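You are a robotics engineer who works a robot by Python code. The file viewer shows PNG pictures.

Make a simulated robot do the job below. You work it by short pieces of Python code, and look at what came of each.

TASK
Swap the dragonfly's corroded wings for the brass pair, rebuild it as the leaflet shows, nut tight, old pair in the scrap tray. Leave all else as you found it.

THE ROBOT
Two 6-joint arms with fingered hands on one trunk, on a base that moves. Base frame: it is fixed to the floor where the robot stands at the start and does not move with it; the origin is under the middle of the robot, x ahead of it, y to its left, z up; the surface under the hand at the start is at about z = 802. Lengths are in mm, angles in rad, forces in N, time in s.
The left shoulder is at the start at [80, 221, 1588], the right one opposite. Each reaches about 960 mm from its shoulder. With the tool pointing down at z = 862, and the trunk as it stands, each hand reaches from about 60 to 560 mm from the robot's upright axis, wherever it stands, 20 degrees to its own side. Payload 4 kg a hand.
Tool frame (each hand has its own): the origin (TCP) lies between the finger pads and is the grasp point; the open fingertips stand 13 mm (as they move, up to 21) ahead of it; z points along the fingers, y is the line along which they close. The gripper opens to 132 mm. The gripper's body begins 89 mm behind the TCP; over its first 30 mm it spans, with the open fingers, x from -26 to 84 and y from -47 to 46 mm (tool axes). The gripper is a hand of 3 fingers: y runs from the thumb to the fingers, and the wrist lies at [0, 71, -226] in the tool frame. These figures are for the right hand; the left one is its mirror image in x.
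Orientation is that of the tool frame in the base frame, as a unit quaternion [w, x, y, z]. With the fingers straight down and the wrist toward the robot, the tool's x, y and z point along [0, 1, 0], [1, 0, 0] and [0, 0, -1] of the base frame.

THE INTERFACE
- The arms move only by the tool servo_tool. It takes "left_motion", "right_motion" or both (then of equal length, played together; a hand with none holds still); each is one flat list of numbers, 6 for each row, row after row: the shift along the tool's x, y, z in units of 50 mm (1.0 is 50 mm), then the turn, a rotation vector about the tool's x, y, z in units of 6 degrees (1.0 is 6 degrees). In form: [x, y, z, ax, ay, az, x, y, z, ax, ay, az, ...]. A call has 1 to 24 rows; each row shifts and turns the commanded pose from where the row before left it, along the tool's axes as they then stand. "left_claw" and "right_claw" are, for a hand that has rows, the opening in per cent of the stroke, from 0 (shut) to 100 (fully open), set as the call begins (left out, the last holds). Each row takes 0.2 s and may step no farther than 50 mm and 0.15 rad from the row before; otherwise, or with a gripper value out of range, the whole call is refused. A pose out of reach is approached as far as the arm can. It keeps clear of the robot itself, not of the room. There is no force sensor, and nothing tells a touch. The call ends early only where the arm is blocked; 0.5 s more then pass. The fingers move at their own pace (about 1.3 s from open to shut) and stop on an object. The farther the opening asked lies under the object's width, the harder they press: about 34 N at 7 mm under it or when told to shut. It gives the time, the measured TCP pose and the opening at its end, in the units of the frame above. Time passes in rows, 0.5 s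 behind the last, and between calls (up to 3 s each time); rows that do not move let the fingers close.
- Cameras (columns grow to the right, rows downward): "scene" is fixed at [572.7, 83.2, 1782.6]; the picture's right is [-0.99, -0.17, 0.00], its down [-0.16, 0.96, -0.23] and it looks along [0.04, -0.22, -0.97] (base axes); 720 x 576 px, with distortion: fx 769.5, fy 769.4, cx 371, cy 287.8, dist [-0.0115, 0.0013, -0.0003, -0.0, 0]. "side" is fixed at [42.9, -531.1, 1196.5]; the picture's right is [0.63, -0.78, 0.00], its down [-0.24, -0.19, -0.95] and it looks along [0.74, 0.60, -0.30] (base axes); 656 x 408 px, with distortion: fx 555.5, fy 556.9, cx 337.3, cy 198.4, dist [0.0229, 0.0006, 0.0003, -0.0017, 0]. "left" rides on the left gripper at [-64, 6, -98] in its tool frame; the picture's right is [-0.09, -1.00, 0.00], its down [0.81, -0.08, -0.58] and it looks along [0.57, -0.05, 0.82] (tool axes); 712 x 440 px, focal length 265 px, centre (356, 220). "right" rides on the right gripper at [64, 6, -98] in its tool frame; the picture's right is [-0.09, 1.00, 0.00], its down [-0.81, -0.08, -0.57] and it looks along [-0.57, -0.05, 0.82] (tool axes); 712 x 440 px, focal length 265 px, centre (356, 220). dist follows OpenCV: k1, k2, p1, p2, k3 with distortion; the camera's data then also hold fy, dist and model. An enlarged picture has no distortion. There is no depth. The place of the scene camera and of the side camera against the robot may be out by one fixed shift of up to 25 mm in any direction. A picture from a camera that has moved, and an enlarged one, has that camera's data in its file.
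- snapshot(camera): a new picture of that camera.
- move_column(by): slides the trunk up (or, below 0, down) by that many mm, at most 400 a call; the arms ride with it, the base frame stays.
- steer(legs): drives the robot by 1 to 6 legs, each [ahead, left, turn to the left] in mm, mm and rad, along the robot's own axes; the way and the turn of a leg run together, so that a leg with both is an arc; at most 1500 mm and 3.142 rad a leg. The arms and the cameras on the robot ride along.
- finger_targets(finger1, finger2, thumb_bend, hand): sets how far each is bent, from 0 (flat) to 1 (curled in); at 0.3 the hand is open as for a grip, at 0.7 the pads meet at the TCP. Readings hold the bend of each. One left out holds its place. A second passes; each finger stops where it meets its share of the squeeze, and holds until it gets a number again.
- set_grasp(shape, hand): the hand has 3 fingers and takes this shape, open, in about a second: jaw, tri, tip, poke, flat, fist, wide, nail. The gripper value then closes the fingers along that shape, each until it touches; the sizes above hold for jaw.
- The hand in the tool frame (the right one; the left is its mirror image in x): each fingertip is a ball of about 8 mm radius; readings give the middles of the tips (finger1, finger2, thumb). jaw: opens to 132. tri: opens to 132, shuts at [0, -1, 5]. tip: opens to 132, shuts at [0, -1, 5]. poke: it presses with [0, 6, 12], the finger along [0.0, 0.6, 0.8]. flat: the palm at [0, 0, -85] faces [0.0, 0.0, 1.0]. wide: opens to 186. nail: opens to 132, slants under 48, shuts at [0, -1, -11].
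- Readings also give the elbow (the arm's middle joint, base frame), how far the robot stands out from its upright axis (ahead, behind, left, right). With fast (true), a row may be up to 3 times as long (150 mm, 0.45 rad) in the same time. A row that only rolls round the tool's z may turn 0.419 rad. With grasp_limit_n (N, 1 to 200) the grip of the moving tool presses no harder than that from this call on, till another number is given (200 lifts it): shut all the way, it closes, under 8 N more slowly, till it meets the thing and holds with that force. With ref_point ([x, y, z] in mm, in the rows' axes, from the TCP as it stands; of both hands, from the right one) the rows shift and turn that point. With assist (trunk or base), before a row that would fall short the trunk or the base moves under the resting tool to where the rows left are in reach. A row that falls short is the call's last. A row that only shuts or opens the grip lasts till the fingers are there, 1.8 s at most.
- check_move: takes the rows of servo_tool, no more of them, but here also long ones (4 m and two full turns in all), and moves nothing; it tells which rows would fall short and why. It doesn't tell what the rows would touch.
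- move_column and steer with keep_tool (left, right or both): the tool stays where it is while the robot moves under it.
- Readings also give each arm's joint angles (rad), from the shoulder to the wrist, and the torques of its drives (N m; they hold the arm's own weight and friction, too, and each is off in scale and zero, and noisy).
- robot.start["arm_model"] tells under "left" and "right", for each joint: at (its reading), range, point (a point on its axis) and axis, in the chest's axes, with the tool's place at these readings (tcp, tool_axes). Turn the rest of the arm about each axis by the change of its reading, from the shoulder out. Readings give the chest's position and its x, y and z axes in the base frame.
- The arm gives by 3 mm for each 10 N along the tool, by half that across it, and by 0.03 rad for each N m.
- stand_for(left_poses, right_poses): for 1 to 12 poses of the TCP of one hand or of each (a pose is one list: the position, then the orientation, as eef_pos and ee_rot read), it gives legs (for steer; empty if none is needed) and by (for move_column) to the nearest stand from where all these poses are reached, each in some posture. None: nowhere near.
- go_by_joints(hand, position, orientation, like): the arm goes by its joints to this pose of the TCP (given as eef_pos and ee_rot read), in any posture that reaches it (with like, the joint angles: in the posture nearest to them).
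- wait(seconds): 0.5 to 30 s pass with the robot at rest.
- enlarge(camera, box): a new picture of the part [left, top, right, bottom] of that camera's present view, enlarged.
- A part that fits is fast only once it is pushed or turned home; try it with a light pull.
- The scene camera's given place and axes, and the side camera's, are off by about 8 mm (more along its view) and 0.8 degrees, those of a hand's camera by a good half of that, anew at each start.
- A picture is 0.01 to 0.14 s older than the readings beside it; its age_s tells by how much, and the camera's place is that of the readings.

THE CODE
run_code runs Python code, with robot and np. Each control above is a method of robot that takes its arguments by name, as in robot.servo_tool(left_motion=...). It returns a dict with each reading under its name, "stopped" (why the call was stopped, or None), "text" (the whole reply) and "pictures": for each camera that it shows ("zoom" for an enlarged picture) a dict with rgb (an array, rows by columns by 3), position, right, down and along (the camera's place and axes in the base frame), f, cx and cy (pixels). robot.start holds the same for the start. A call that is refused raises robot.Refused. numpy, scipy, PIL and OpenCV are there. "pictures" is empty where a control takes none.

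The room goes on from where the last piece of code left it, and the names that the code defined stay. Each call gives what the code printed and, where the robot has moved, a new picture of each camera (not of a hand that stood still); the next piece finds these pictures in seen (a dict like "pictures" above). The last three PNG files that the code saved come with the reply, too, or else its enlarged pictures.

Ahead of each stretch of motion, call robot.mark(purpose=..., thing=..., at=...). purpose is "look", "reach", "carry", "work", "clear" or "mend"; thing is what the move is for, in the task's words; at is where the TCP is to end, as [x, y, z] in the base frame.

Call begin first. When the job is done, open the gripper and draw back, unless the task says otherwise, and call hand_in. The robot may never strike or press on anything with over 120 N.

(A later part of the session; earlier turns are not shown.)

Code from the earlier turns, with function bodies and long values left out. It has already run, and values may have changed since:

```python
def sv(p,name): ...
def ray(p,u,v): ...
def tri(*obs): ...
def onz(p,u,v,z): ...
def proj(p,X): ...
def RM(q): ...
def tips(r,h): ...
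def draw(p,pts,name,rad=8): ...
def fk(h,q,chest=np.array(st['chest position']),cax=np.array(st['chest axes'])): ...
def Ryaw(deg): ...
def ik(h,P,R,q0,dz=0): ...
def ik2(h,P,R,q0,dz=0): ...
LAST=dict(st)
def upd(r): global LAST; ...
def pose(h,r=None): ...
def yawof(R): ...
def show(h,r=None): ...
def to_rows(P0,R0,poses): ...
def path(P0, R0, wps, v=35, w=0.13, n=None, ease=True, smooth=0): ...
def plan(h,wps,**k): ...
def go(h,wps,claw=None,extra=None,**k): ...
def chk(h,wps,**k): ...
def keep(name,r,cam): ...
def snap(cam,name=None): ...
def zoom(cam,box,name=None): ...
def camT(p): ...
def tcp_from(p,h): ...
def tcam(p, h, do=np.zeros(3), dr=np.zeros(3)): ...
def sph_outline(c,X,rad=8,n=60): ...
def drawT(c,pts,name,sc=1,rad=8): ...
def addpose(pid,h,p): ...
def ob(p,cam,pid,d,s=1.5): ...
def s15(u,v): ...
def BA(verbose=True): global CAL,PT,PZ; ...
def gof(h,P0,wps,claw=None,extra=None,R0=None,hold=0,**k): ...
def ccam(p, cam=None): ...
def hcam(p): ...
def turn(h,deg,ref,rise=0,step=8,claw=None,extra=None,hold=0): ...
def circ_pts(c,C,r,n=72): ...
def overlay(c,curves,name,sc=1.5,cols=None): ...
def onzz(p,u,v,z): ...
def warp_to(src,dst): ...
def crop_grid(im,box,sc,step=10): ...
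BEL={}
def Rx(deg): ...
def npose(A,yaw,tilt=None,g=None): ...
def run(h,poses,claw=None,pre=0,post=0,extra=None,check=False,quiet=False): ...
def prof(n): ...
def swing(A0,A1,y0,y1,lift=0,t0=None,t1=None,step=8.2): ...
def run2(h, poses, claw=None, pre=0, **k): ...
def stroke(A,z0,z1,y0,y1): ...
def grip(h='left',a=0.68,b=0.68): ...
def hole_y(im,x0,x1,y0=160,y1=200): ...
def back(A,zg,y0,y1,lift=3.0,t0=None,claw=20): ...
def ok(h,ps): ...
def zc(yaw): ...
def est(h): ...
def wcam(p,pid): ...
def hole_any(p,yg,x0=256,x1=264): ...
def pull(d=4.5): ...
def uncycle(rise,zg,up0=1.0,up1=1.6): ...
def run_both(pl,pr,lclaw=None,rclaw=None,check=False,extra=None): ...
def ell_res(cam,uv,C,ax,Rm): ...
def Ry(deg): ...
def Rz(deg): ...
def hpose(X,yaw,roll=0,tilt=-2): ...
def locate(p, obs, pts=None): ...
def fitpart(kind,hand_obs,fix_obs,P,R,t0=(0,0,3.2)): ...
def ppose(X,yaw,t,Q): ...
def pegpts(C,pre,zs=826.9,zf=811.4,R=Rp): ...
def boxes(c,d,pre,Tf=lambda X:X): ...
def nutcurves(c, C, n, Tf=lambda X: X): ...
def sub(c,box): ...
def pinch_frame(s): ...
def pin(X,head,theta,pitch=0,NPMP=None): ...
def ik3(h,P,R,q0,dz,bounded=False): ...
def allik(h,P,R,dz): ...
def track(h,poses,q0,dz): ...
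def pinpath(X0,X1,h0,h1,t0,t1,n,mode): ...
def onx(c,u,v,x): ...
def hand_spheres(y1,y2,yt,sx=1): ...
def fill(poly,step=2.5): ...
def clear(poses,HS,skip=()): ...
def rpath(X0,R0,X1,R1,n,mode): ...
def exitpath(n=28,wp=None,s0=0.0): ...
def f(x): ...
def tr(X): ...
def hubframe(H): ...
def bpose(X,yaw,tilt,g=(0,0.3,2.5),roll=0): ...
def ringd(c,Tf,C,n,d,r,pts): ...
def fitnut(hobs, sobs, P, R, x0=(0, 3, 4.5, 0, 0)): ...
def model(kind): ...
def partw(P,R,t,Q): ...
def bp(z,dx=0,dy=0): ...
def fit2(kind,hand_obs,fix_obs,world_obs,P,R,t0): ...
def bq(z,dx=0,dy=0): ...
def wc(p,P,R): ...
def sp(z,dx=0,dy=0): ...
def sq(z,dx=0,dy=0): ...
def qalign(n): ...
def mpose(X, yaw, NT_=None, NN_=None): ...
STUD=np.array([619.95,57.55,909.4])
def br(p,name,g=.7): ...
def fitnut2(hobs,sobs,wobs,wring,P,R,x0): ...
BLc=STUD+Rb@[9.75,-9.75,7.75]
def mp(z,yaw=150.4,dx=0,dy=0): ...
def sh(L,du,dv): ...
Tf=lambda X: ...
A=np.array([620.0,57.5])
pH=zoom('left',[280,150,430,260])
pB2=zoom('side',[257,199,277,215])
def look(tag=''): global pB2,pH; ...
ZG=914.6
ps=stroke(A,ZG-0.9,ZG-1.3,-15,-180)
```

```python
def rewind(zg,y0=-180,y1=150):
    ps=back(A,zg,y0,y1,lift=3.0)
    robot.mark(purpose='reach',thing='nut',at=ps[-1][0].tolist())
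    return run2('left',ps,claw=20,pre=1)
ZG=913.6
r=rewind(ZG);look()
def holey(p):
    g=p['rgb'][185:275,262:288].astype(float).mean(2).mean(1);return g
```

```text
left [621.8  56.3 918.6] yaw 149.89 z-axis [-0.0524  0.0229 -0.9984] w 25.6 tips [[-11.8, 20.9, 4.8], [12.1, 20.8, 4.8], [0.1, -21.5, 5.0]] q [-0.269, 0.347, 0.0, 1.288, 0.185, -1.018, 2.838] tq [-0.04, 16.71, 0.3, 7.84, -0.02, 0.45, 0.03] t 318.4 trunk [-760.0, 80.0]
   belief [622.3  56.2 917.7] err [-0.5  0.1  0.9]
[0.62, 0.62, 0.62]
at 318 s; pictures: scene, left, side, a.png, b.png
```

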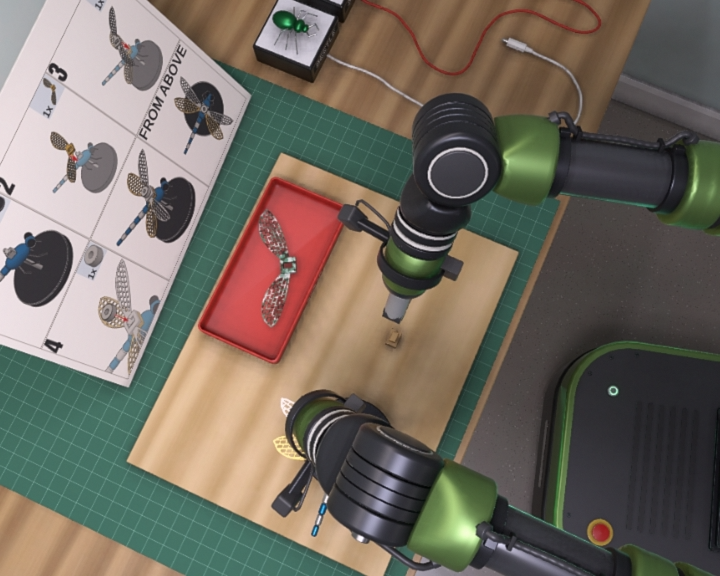

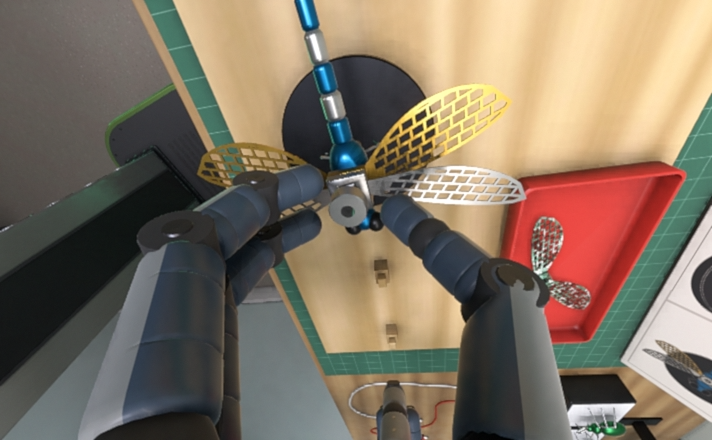

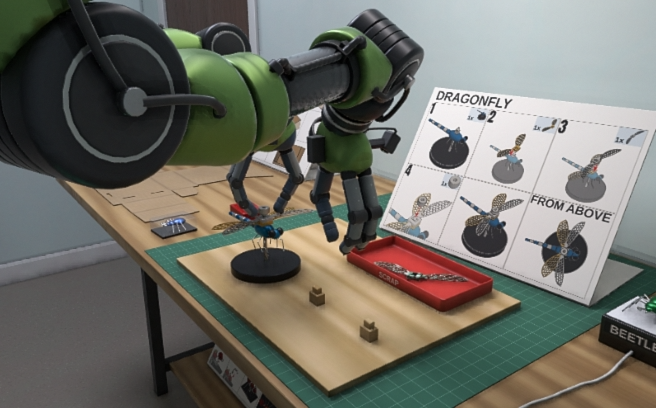

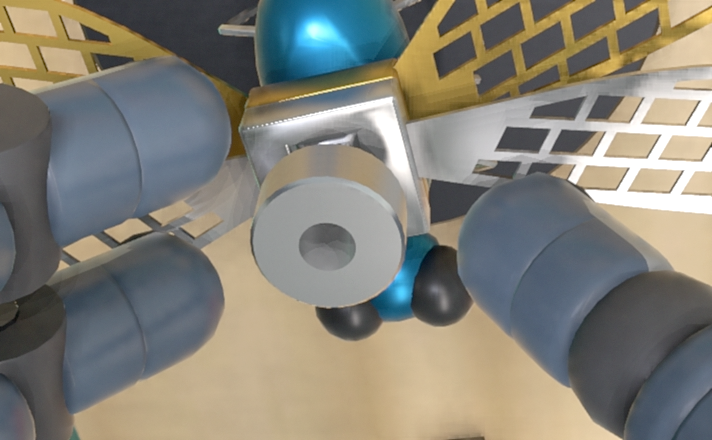

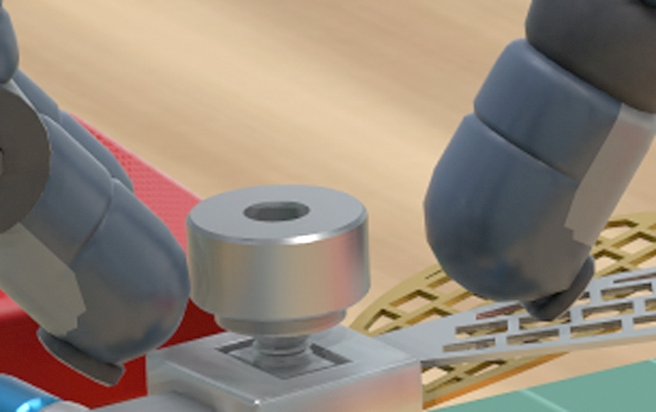

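```python
def turn(z0,z1,y0=150,y1=-180):
    ps=stroke(A,z0,z1,y0,y1)
    robot.mark(purpose='work',thing='nut',at=ps[-1][0].tolist())
    grip('left',0.68,0.68)
    return run2('left',ps)
r=turn(ZG,ZG-1.0);look()
```

```text
left [622.1  55.5 919.5] yaw 149.90 z-axis [-0.0517  0.0256 -0.9983] w 12.4 tips [[-12.1, 11.8, 4.8], [11.6, 10.2, 5.6], [0.3, -13.1, 3.9]] q [-0.269, 0.347, 0.0, 1.288, 0.183, -1.018, 2.838] tq [0.39, 16.23, 0.04, 8.09, 0.06, -0.04, 0.06] t 319.7 trunk [-760.0, 80.0]
left [620.5  57.6 917.3] yaw 179.66 z-axis [-0.0594 -0.0083 -0.9982] w 12.1 tips [[-12.1, 10.6, 5.6], [12.4, 11.3, 5.1], [-0.3, -13.9, 4.7]] q [-0.323, 0.349, 0.0, 1.283, -0.215, -1.025, -2.766] tq [1.05, 14.96, -0.01, 6.98, -0.28, 0.25, -0.17] t 329.3 trunk [-760.0, 80.0]
   belief [622.7  57.5 916.7] err [-2.2  0.1  0.6]
[0.69, 0.68, 0.68]
at 329 s; pictures: scene, left, side, a.png, b.png
```

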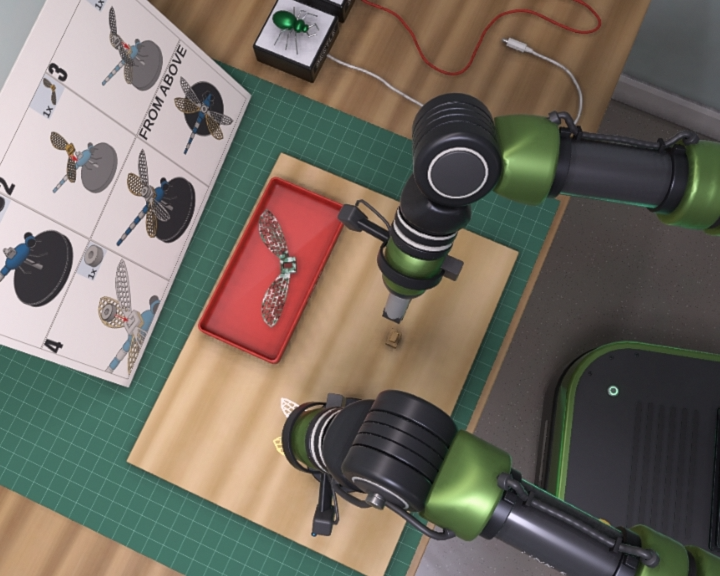

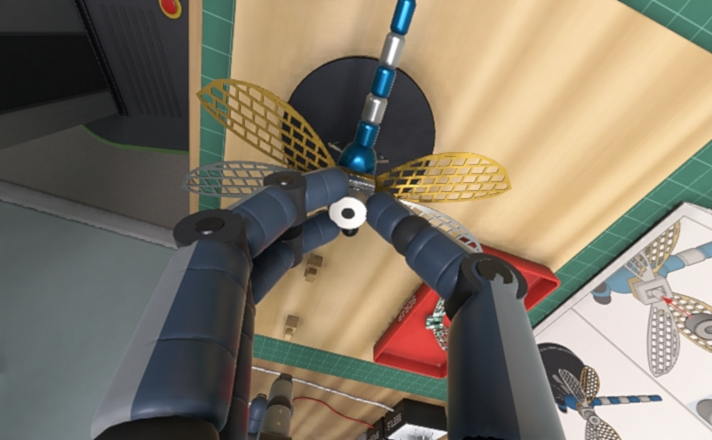

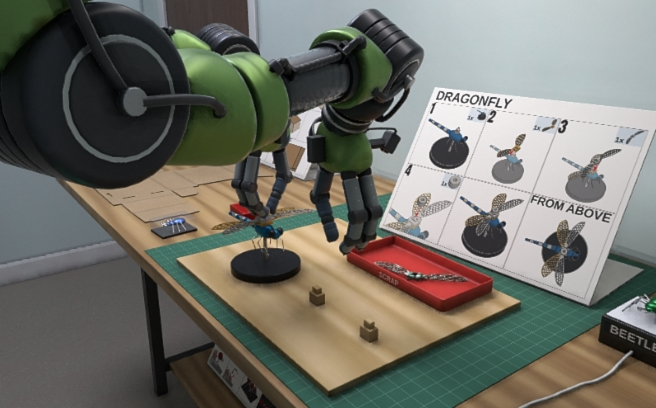

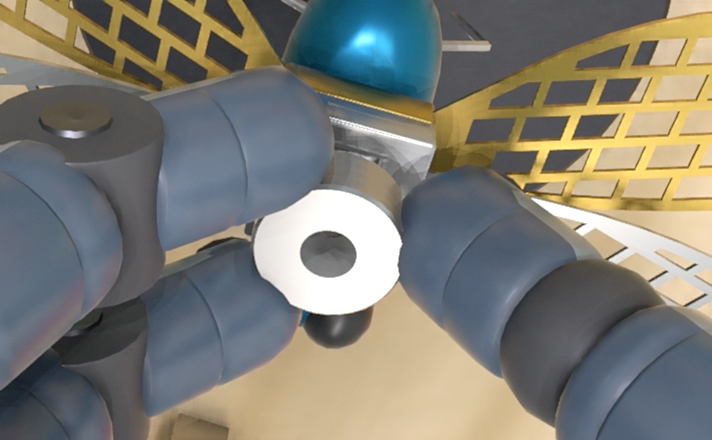

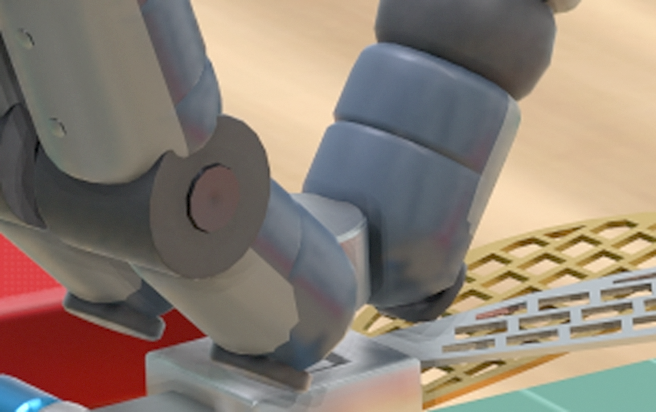

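```python
A=np.array([620.4,57.4]);ZG=912.9
r=rewind(ZG);look()
```

```text
left [620.1  56.2 917.3] yaw 149.74 z-axis [-0.0526  0.0274 -0.9982] w 25.8 tips [[-12.1, 21.3, 4.6], [12.2, 21.0, 5.5], [0.5, -23.4, 3.9]] q [-0.271, 0.346, 0.0, 1.285, 0.182, -1.012, 2.84] tq [-0.31, 17.71, -0.07, 7.8, -0.06, 0.47, 0.0] t 338.9 trunk [-760.0, 80.0]
   belief [622.7  56.1 917. ] err [-2.6  0.1  0.3]
[0.62, 0.62, 0.62]
at 339 s; pictures: scene, left, side, a.png, b.png
```

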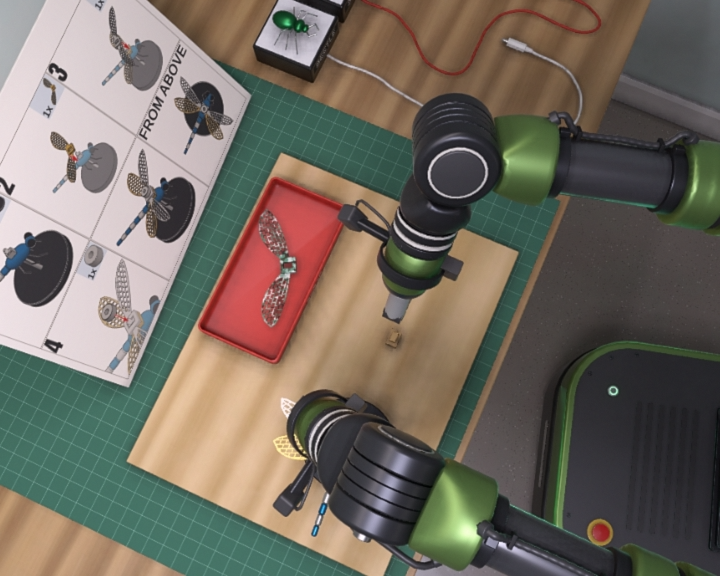

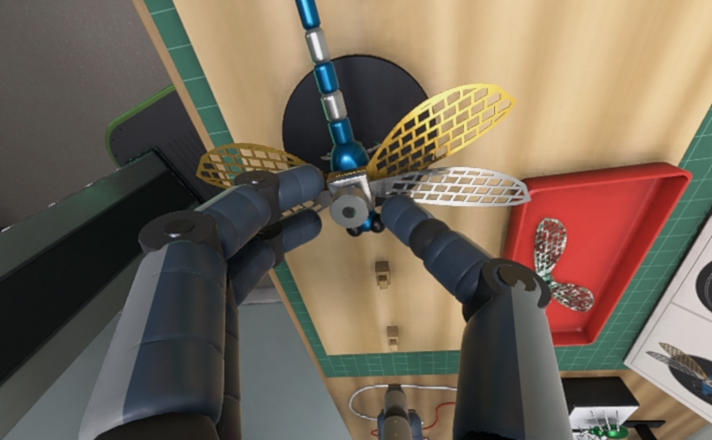

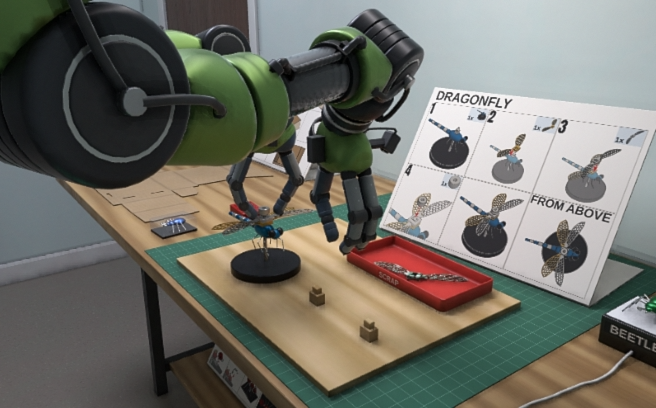

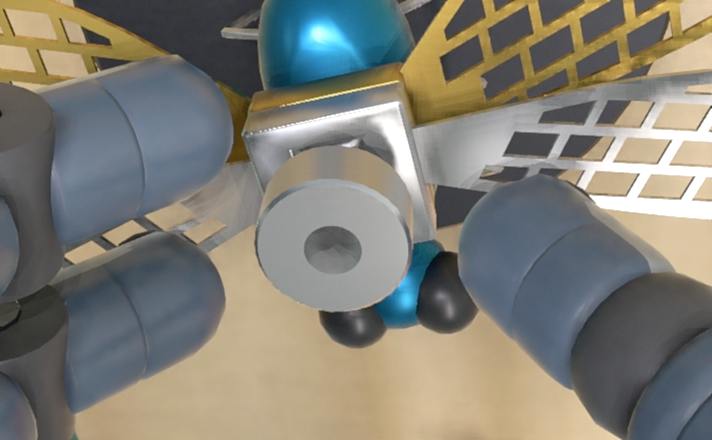

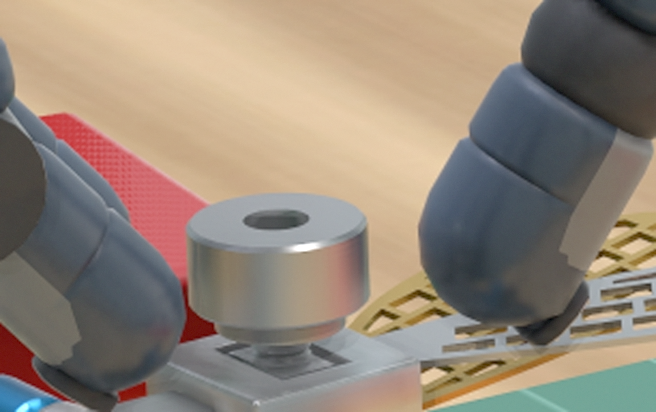

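```python
def locL(hole,BLpx,ztop,side=None):
    Pe,Re=est('left');pH['P']=Pe;pH['R']=Re
    Pl,res=locate(pH,dict(n=hole,b=BLpx),dict(n=np.array([STUD[0],STUD[1],ztop]),b=BLc))
    print('est',Pe.round(2),'cam',Pl.round(2),res,'nut in tool',(Re.T@(np.array([STUD[0],STUD[1],ztop])-Pl)).round(2),'belief',BEL['left'][0].round(2))
    return Pl,Re
Pl,Re=locL((332,249),(398,100),915.9)
cd=ccam(pB2,'side');cd['rgb']=br(pB2,'b.png');drawT(cd,[Pl+Re@np.array(t) for t in LAST['left_fingertips']],'b.png',1.5,8)
for t in LAST['left_fingertips']: print((Pl+Re@np.array(t)).round(1))
```

```text
est [620.14  56.49 916.5 ] cam [620.82  56.47 916.37] [-0.2 -0.1  0.3  0.   1.  -0.  -0.2] nut in tool [-0.49  1.26  0.54] belief [622.7   56.07 917.05]
[608.3  77.8 913. ]
[596.3  56.6 912.2]
[640.5  44.4 911.1]
at 339 s; pictures: b.png
```

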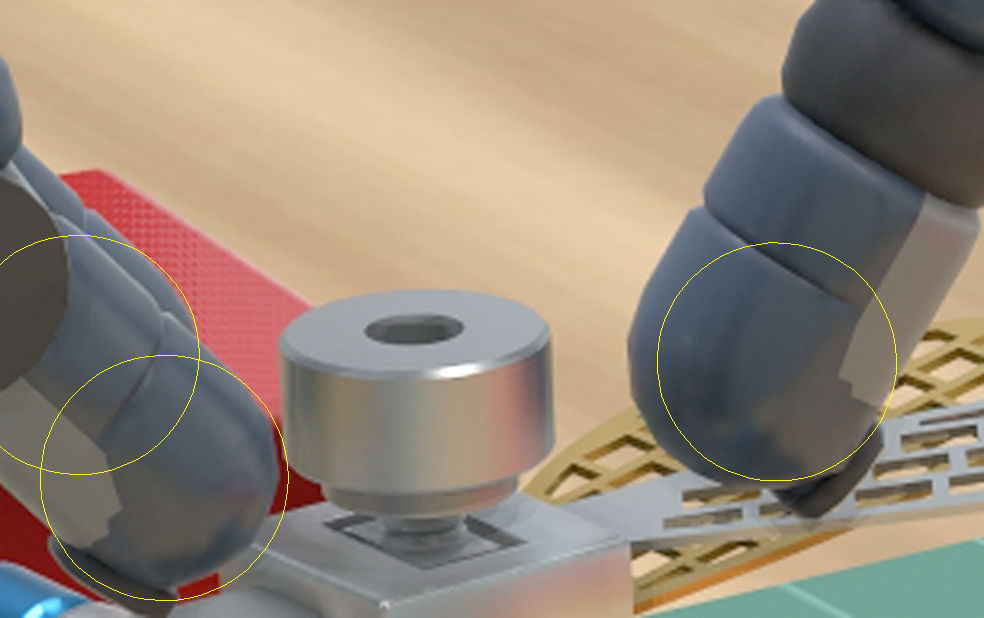

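```python
BEL['left']=(np.array([620.7,56.5,916.35]),Re)
A=np.array([619.9,57.5]);ZG=913.0
tg=npose([A[0],A[1],ZG],150)
robot.mark(purpose='reach',thing='nut',at=tg[0].tolist())
r=run('left',path(*BEL['left'],[tg],n=2));look()
```

```text
left [623.2  54.9 917.3] yaw 149.74 z-axis [-0.0509  0.0284 -0.9983] w 25.8 tips [[-12.1, 21.3, 4.6], [12.2, 21.0, 5.5], [0.5, -23.4, 3.9]] q [-0.271, 0.354, 0.0, 1.272, 0.182, -1.011, 2.838] tq [0.38, 17.74, 0.57, 7.54, 0.13, 0.51, -0.03] t 340.3 trunk [-760.0, 80.0]
   belief [622.2  56.2 917.1] err [ 1.  -1.3  0.2]
[0.62, 0.62, 0.62]
at 340 s; pictures: scene, side, a.png, b.png
```

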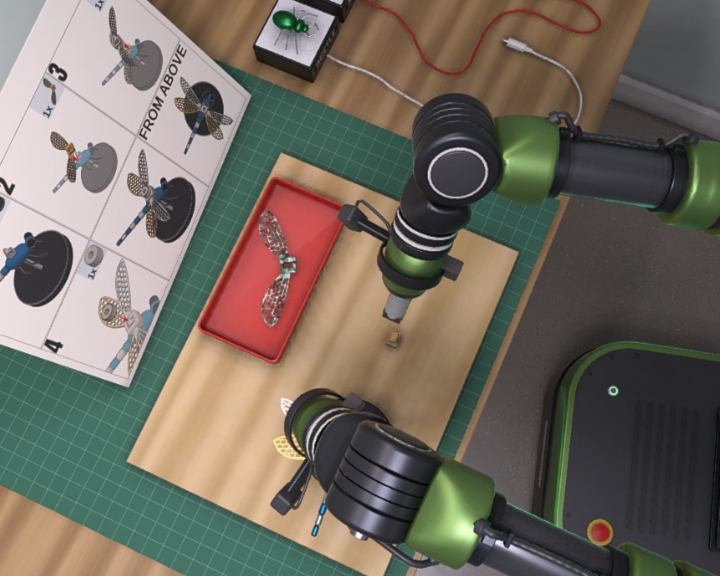

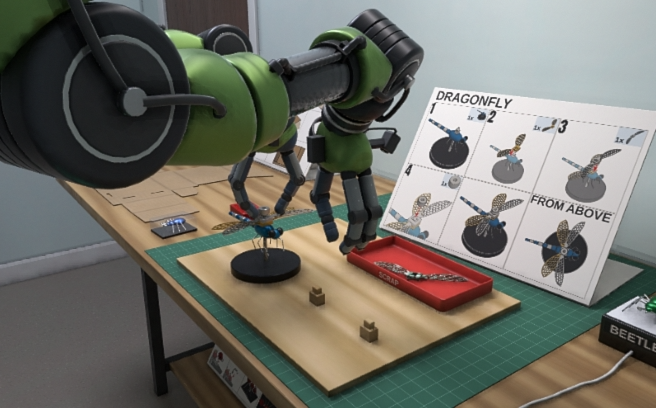

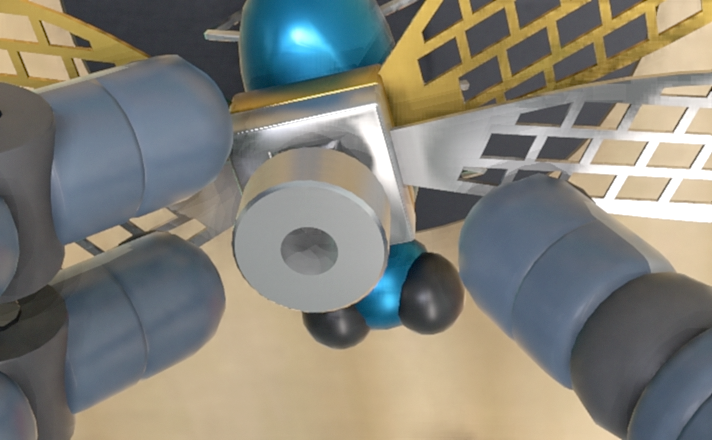

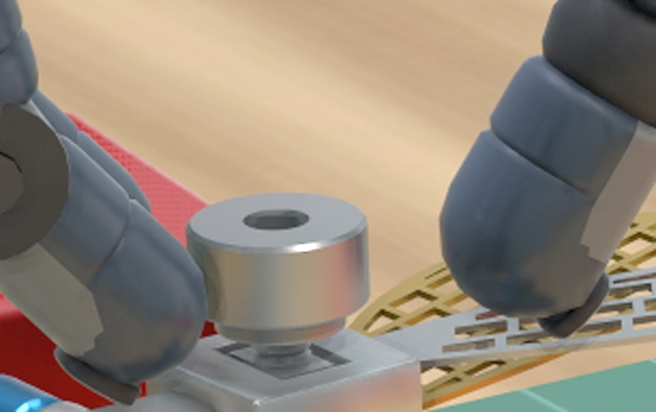

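```python
A=np.array([619.2,57.7])
r=turn(ZG,ZG-0.6);look()
```

```text
left [621.9  56.2 917. ] yaw 149.74 z-axis [-0.0536  0.0291 -0.9981] w 11.9 tips [[-12.0, 10.8, 4.9], [12.7, 11.9, 6.3], [0.0, -14.2, 3.7]] q [-0.271, 0.354, 0.0, 1.272, 0.182, -1.012, 2.838] tq [-0.1, 19.04, 0.31, 7.95, 0.27, 1.18, -0.08] t 341.6 trunk [-760.0, 80.0]
left [624.4  56.6 916.3] yaw -179.92 z-axis [-0.058  -0.0015 -0.9983] w 14.0 tips [[-12.6, 13.9, 5.2], [12.6, 14.0, 4.6], [0.2, -12.9, 6.7]] q [-0.326, 0.356, 0.0, 1.265, -0.229, -1.016, -2.752] tq [0.36, 16.92, 0.31, 7.74, -0.53, 0.08, -0.13] t 351.5 trunk [-760.0, 80.0]
   belief [621.9  57.7 916.5] err [ 2.5 -1.1 -0.2]
[0.66, 0.67, 0.7]
at 351 s; pictures: scene, left, side, a.png, b.png
```

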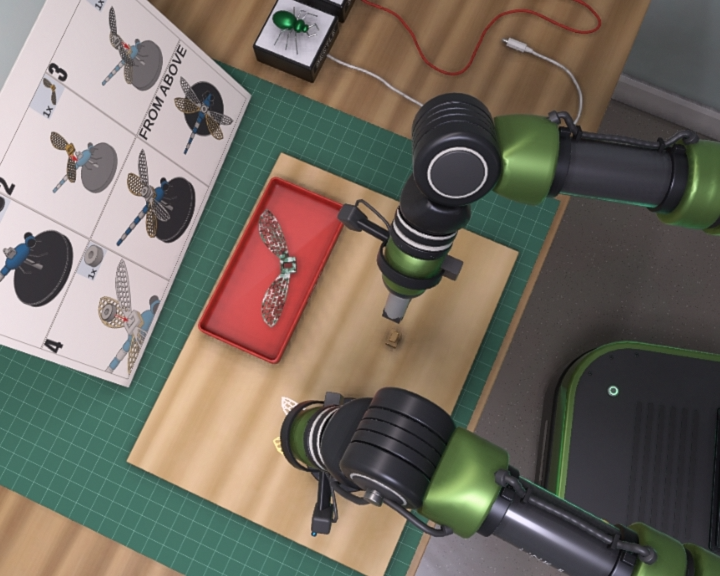

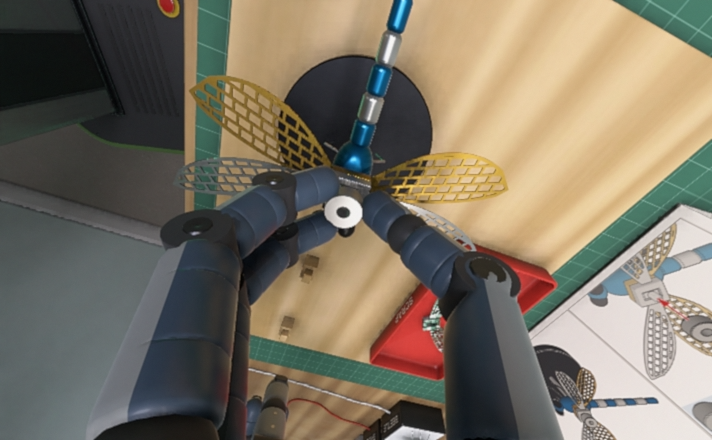

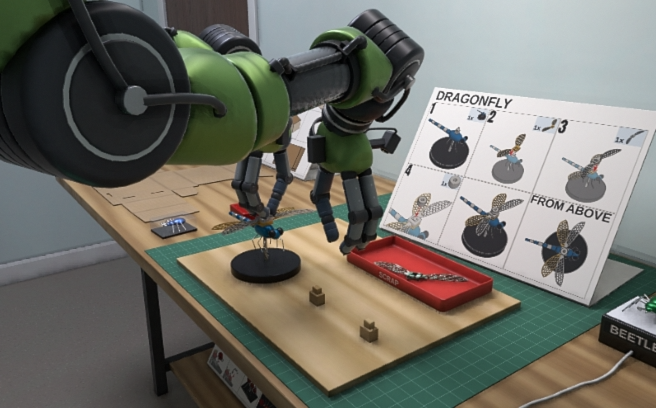

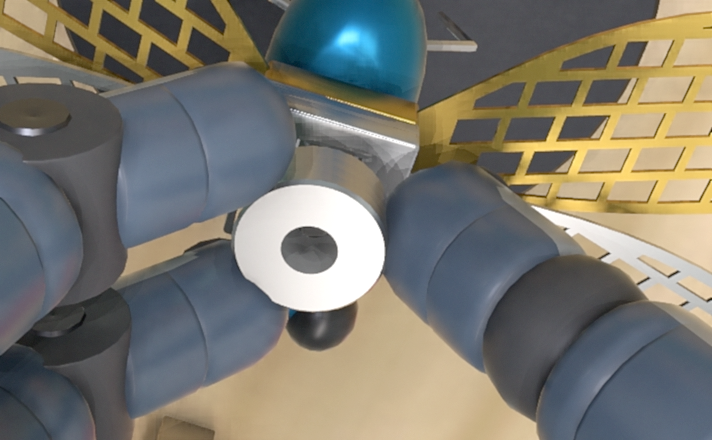

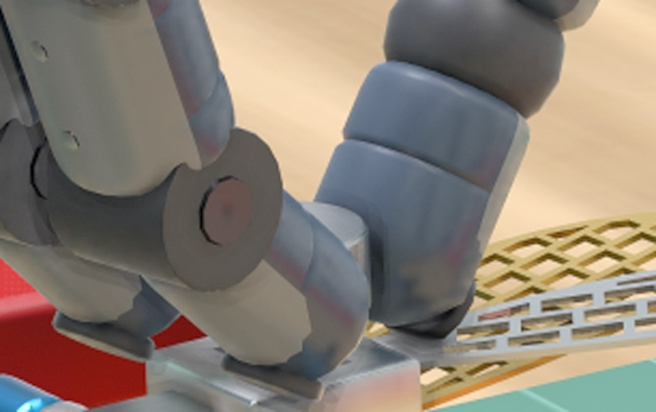

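```python
A=np.array([619.2,57.8]);ZG=913.6
r=rewind(ZG);look()
```

```text
left [622.   55.4 917.6] yaw 149.89 z-axis [-0.0544  0.0263 -0.9982] w 26.8 tips [[-12.2, 21.3, 5.9], [11.9, 21.1, 5.2], [0.3, -21.6, 4.4]] q [-0.271, 0.353, 0.0, 1.276, 0.18, -1.011, 2.841] tq [-0.06, 16.5, 0.43, 8.17, -0.04, 0.44, 0.02] t 361.1 trunk [-760.0, 80.0]
   belief [621.5  56.5 917.7] err [ 0.5 -1.1 -0.1]
[0.62, 0.62, 0.62]
at 361 s; pictures: scene, left, side, a.png, b.png
```

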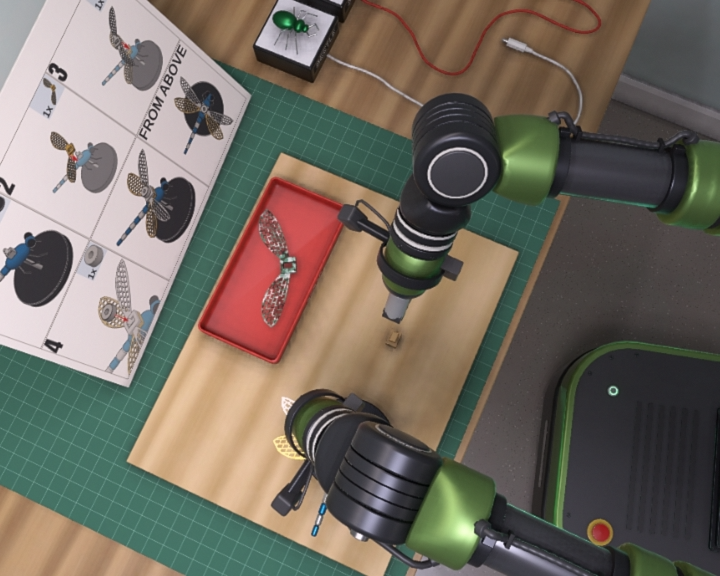

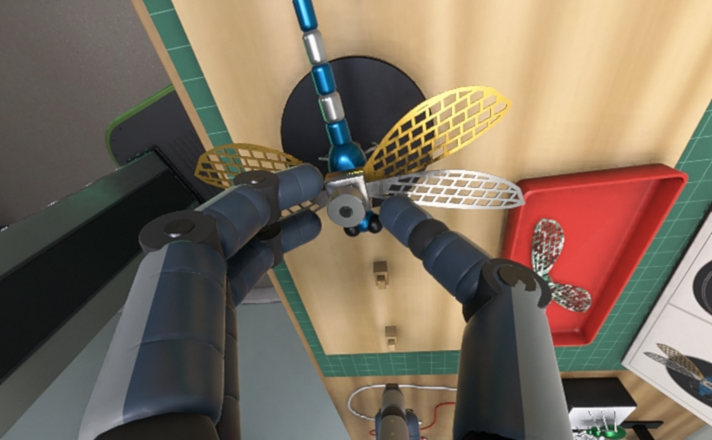

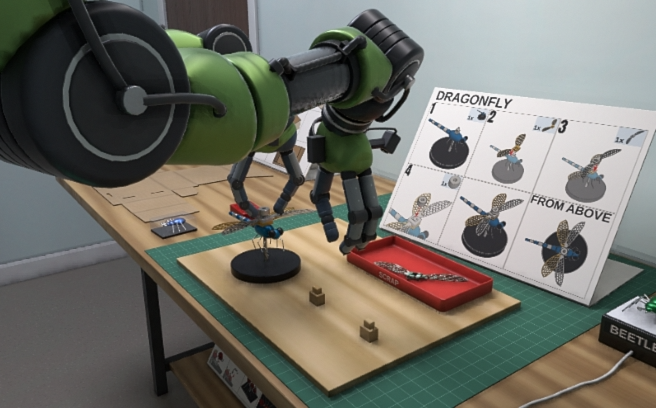

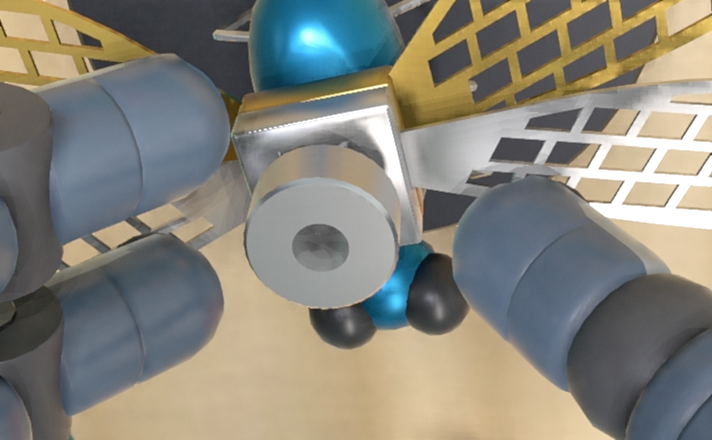

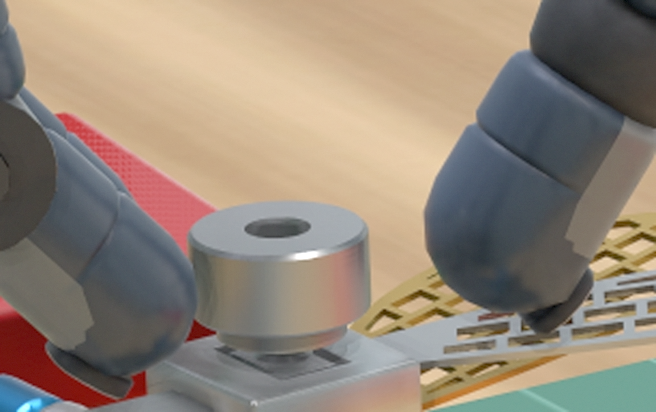

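```python
r=turn(ZG,ZG-0.6);look('1')
print(est('left')[0])
```

```text
left [622.   55.4 917.1] yaw 149.89 z-axis [-0.0544  0.0263 -0.9982] w 12.1 tips [[-11.8, 12.4, 5.1], [11.8, 12.6, 6.6], [0.3, -13.3, 4.2]] q [-0.271, 0.353, 0.0, 1.274, 0.178, -1.011, 2.841] tq [0.21, 16.88, -0.05, 7.92, -0.03, 0.34, -0.07] t 362.4 trunk [-760.0, 80.0]
left [621.8  55.9 917.2] yaw -180.00 z-axis [-0.0608  0.0014 -0.9982] w 15.1 tips [[-11.9, 12.9, 6.6], [11.9, 7.1, 3.7], [0.5, -14.5, 4.0]] q [-0.33, 0.354, 0.0, 1.269, -0.23, -1.023, -2.751] tq [2.29, 17.42, -0.02, 8.16, -0.75, 0.48, -0.34] t 372.1 trunk [-760.0, 80.0]
   belief [621.9  57.8 917.1] err [-0.1 -1.9  0.1]
[0.67, 0.71, 0.66]
[622.01563826  56.91940376 916.6630813 ]
at 372 s; pictures: scene, left, side, a1.png, b1.png
```

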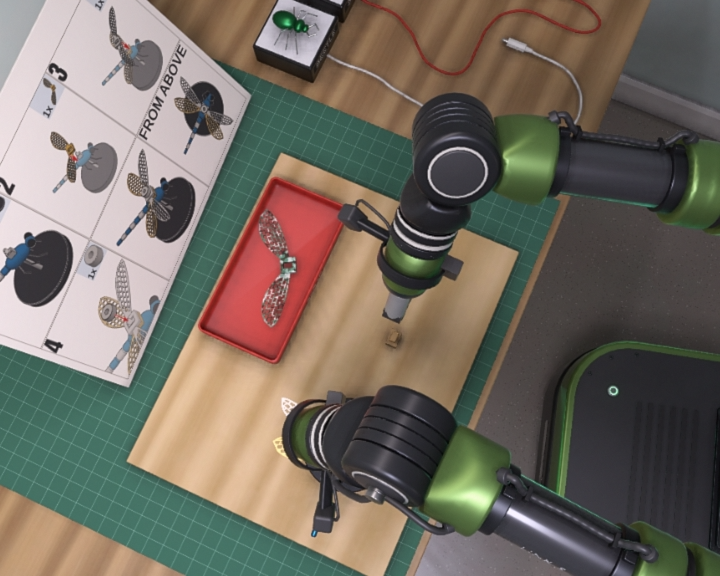

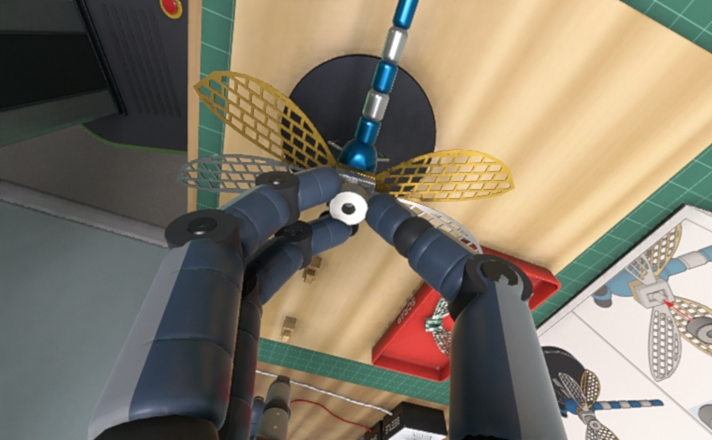

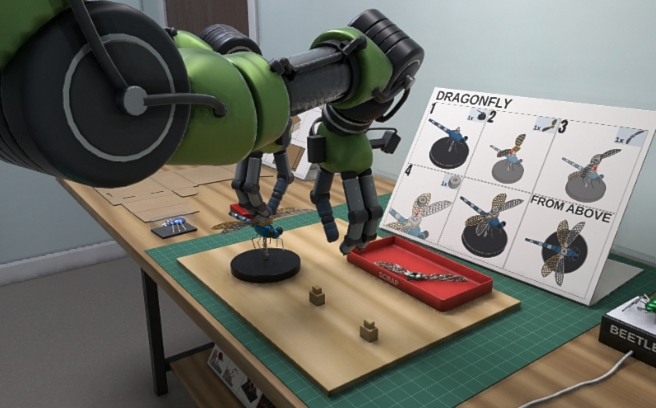

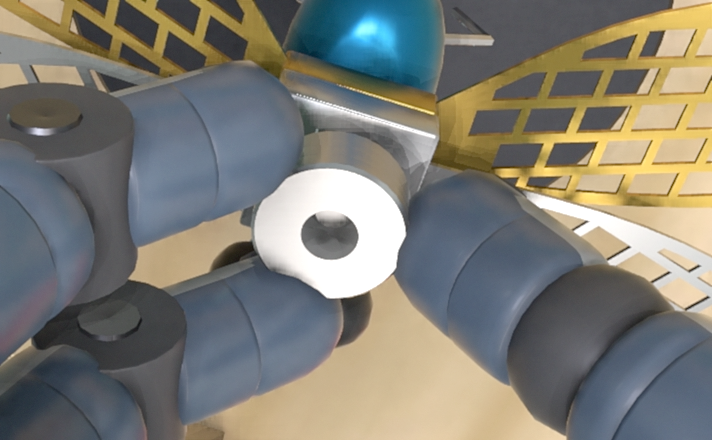

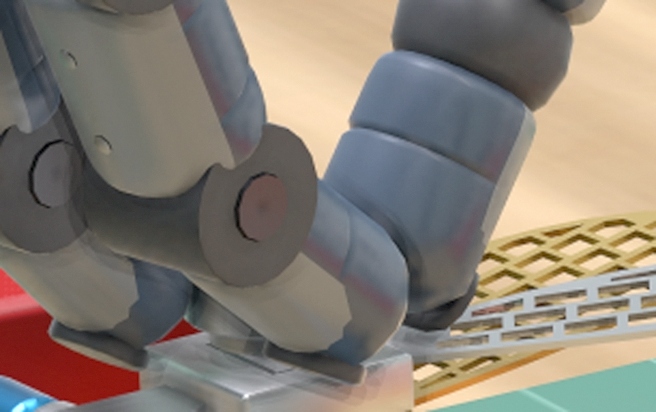

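```python
A=np.array([619.4,57.9]);ZG=913.0
ps=back(A,ZG,-180,150,lift=3.0)
robot.mark(purpose='reach',thing='nut',at=ps[-1][0].tolist())
r=run2('left',ps,claw=20,pre=2);look()
```

```text
left [622.4  55.7 915.3] yaw 150.00 z-axis [-0.0547  0.0307 -0.998 ] w 27.3 tips [[-12.4, 21.2, 5.1], [11.7, 21.1, 4.9], [0.3, -22.1, 3.8]] q [-0.272, 0.353, 0.0, 1.271, 0.176, -1.007, 2.841] tq [0.4, 17.76, -0.11, 7.66, 0.15, 0.54, -0.07] t 383.3 trunk [-760.0, 80.0]
   belief [621.7  56.6 917.1] err [ 0.7 -0.9 -1.8]
[0.62, 0.62, 0.62]
at 383 s; pictures: scene, left, side, a.png, b.png
```

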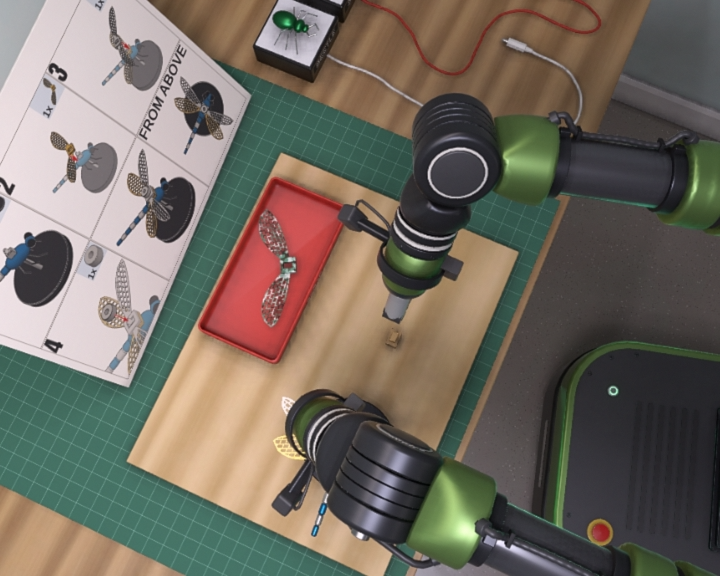

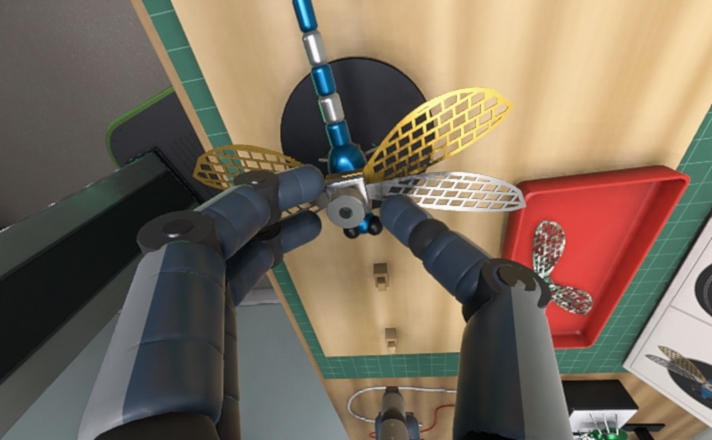

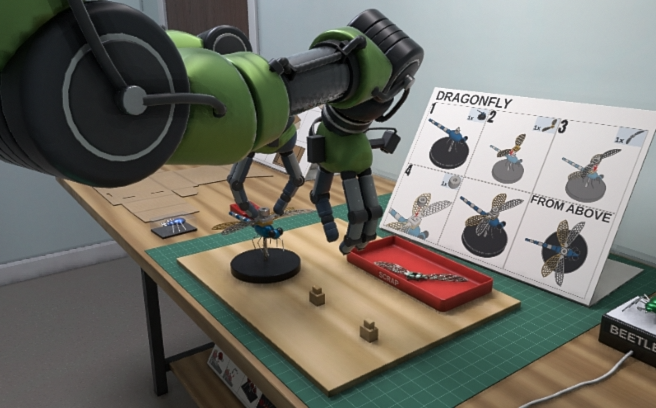

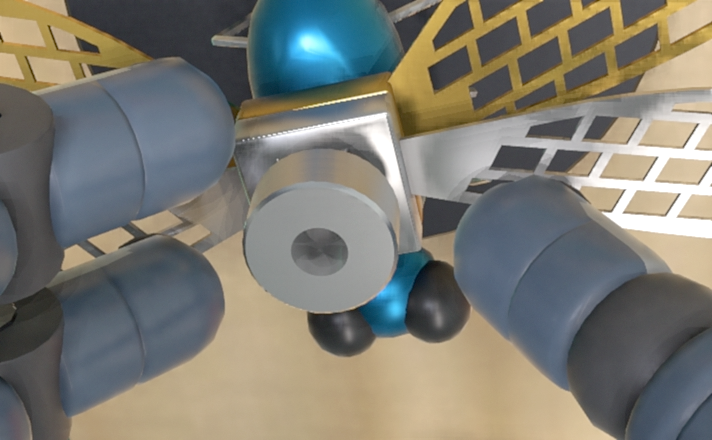

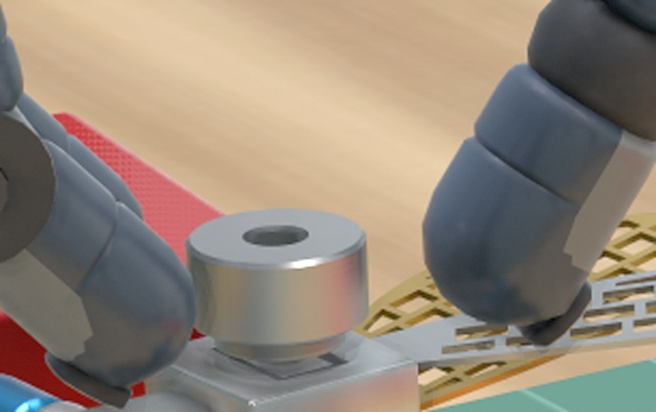

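```python
A=np.array([619.2,57.9]);ZG=914.0
tg=npose([A[0],A[1],ZG],150)
robot.mark(purpose='reach',thing='nut',at=tg[0].tolist())
r=run('left',[tg],quiet=True);look('0')
ps=stroke(A,ZG,ZG-0.7,150,-180)
robot.mark(purpose='work',thing='nut',at=ps[-1][0].tolist())
grip('left',0.675,0.68)
r=run('left',ps[:21]);look('1')
```

```text
[0.62, 0.62, 0.62]
left [622.3  56.1 917.3] yaw 150.00 z-axis [-0.0529  0.0317 -0.9981] w 13.0 tips [[-12.2, 13.6, 4.9], [12.6, 13.9, 4.9], [-0.6, -12.4, 4.8]] q [-0.271, 0.353, 0.0, 1.274, 0.176, -1.009, 2.841] tq [0.24, 15.75, -0.06, 6.96, -0.09, -0.01, -0.04] t 385.1 trunk [-760.0, 80.0]
left [616.6  57.3 916.3] yaw -15.04 z-axis [ 0.055  -0.0158 -0.9984] w 14.2 tips [[-11.9, 14.0, 4.8], [11.2, 12.4, 3.3], [-0.1, -13.0, 3.0]] q [-0.295, 0.794, 0.0, 0.522, 0.019, -1.955, 0.031] tq [-0.43, 25.1, 0.2, 7.3, 0.06, 0.01, -0.06] t 389.9 trunk [-760.0, 80.0]
   belief [616.6  58.6 918.4] err [-0.  -1.3 -2.1]
[0.67, 0.67, 0.67]
at 390 s; pictures: scene, left, side, b0.png, a1.png, b1.png
```

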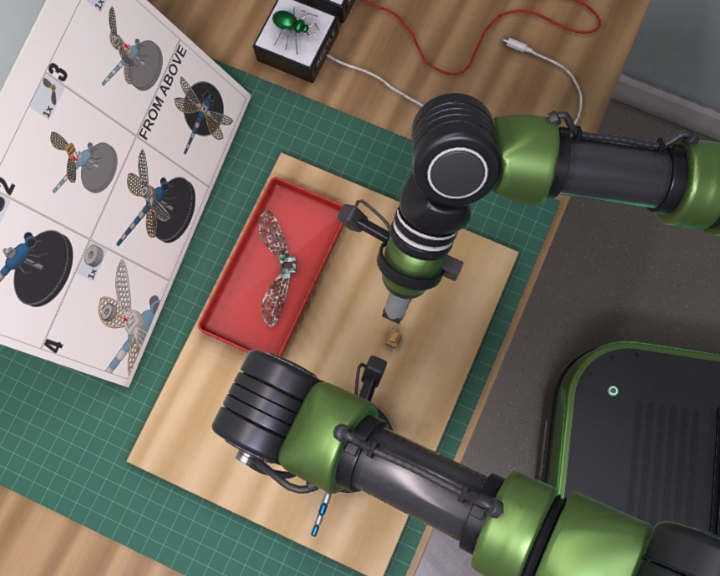

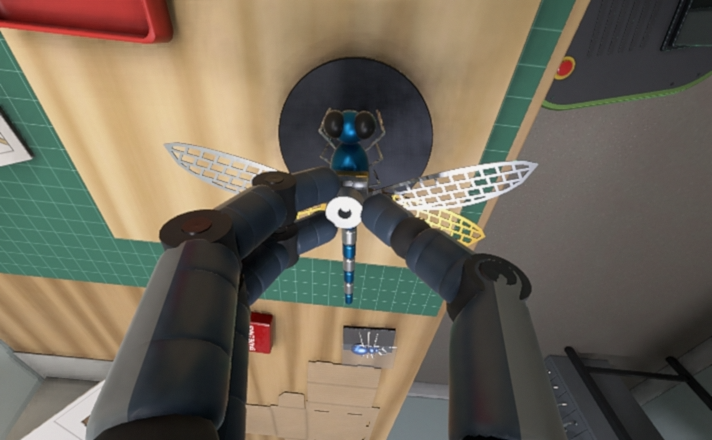

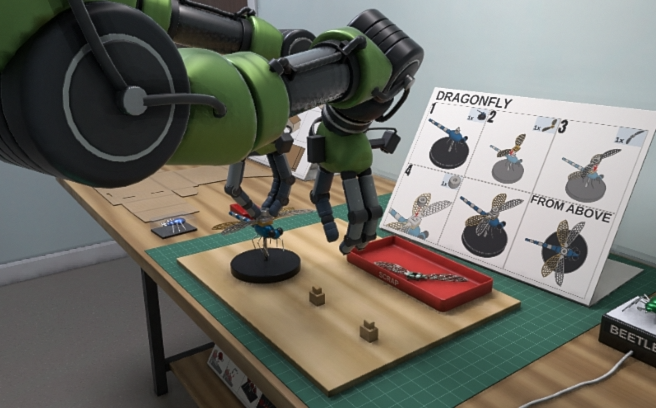

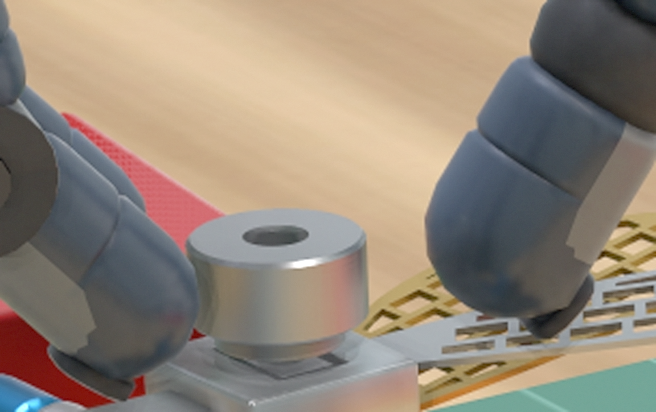

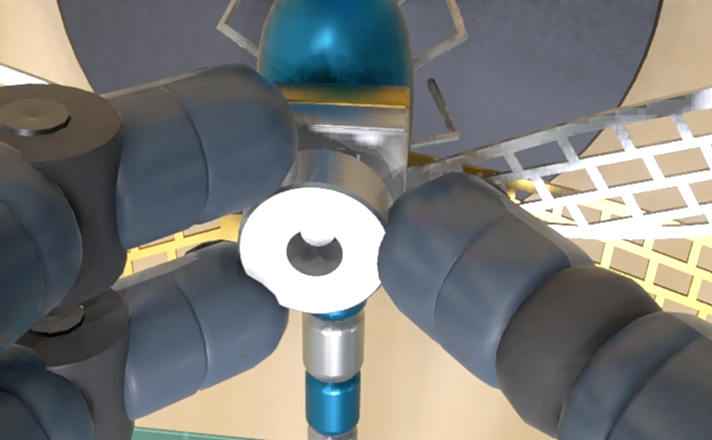

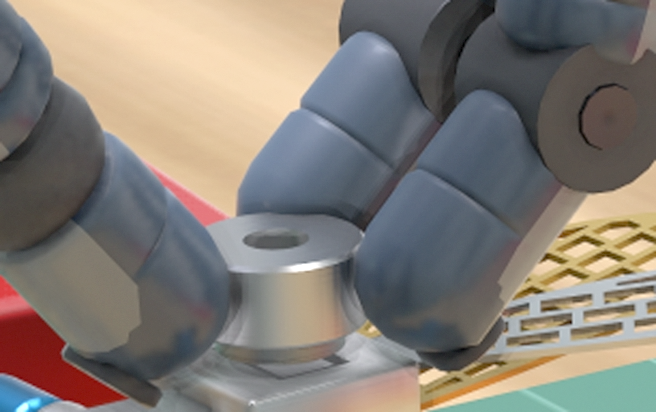

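```python
r=run('left',ps[21:]);look('1')
```

```text
left [622.4  56.5 916.2] yaw 179.99 z-axis [-0.0608 -0.0042 -0.9981] w 15.2 tips [[-11.9, 14.0, 4.8], [12.0, 14.2, 5.2], [0.3, -14.0, 3.8]] q [-0.325, 0.354, 0.0, 1.269, -0.222, -1.019, -2.758] tq [0.4, 15.85, 0.22, 8.12, -0.05, 0.16, -0.07] t 394.8 trunk [-760.0, 80.0]
   belief [621.9  57.9 917.4] err [ 0.5 -1.4 -1.2]
[0.66, 0.66, 0.68]
at 395 s; pictures: scene, left, side, a1.png, b1.png
```

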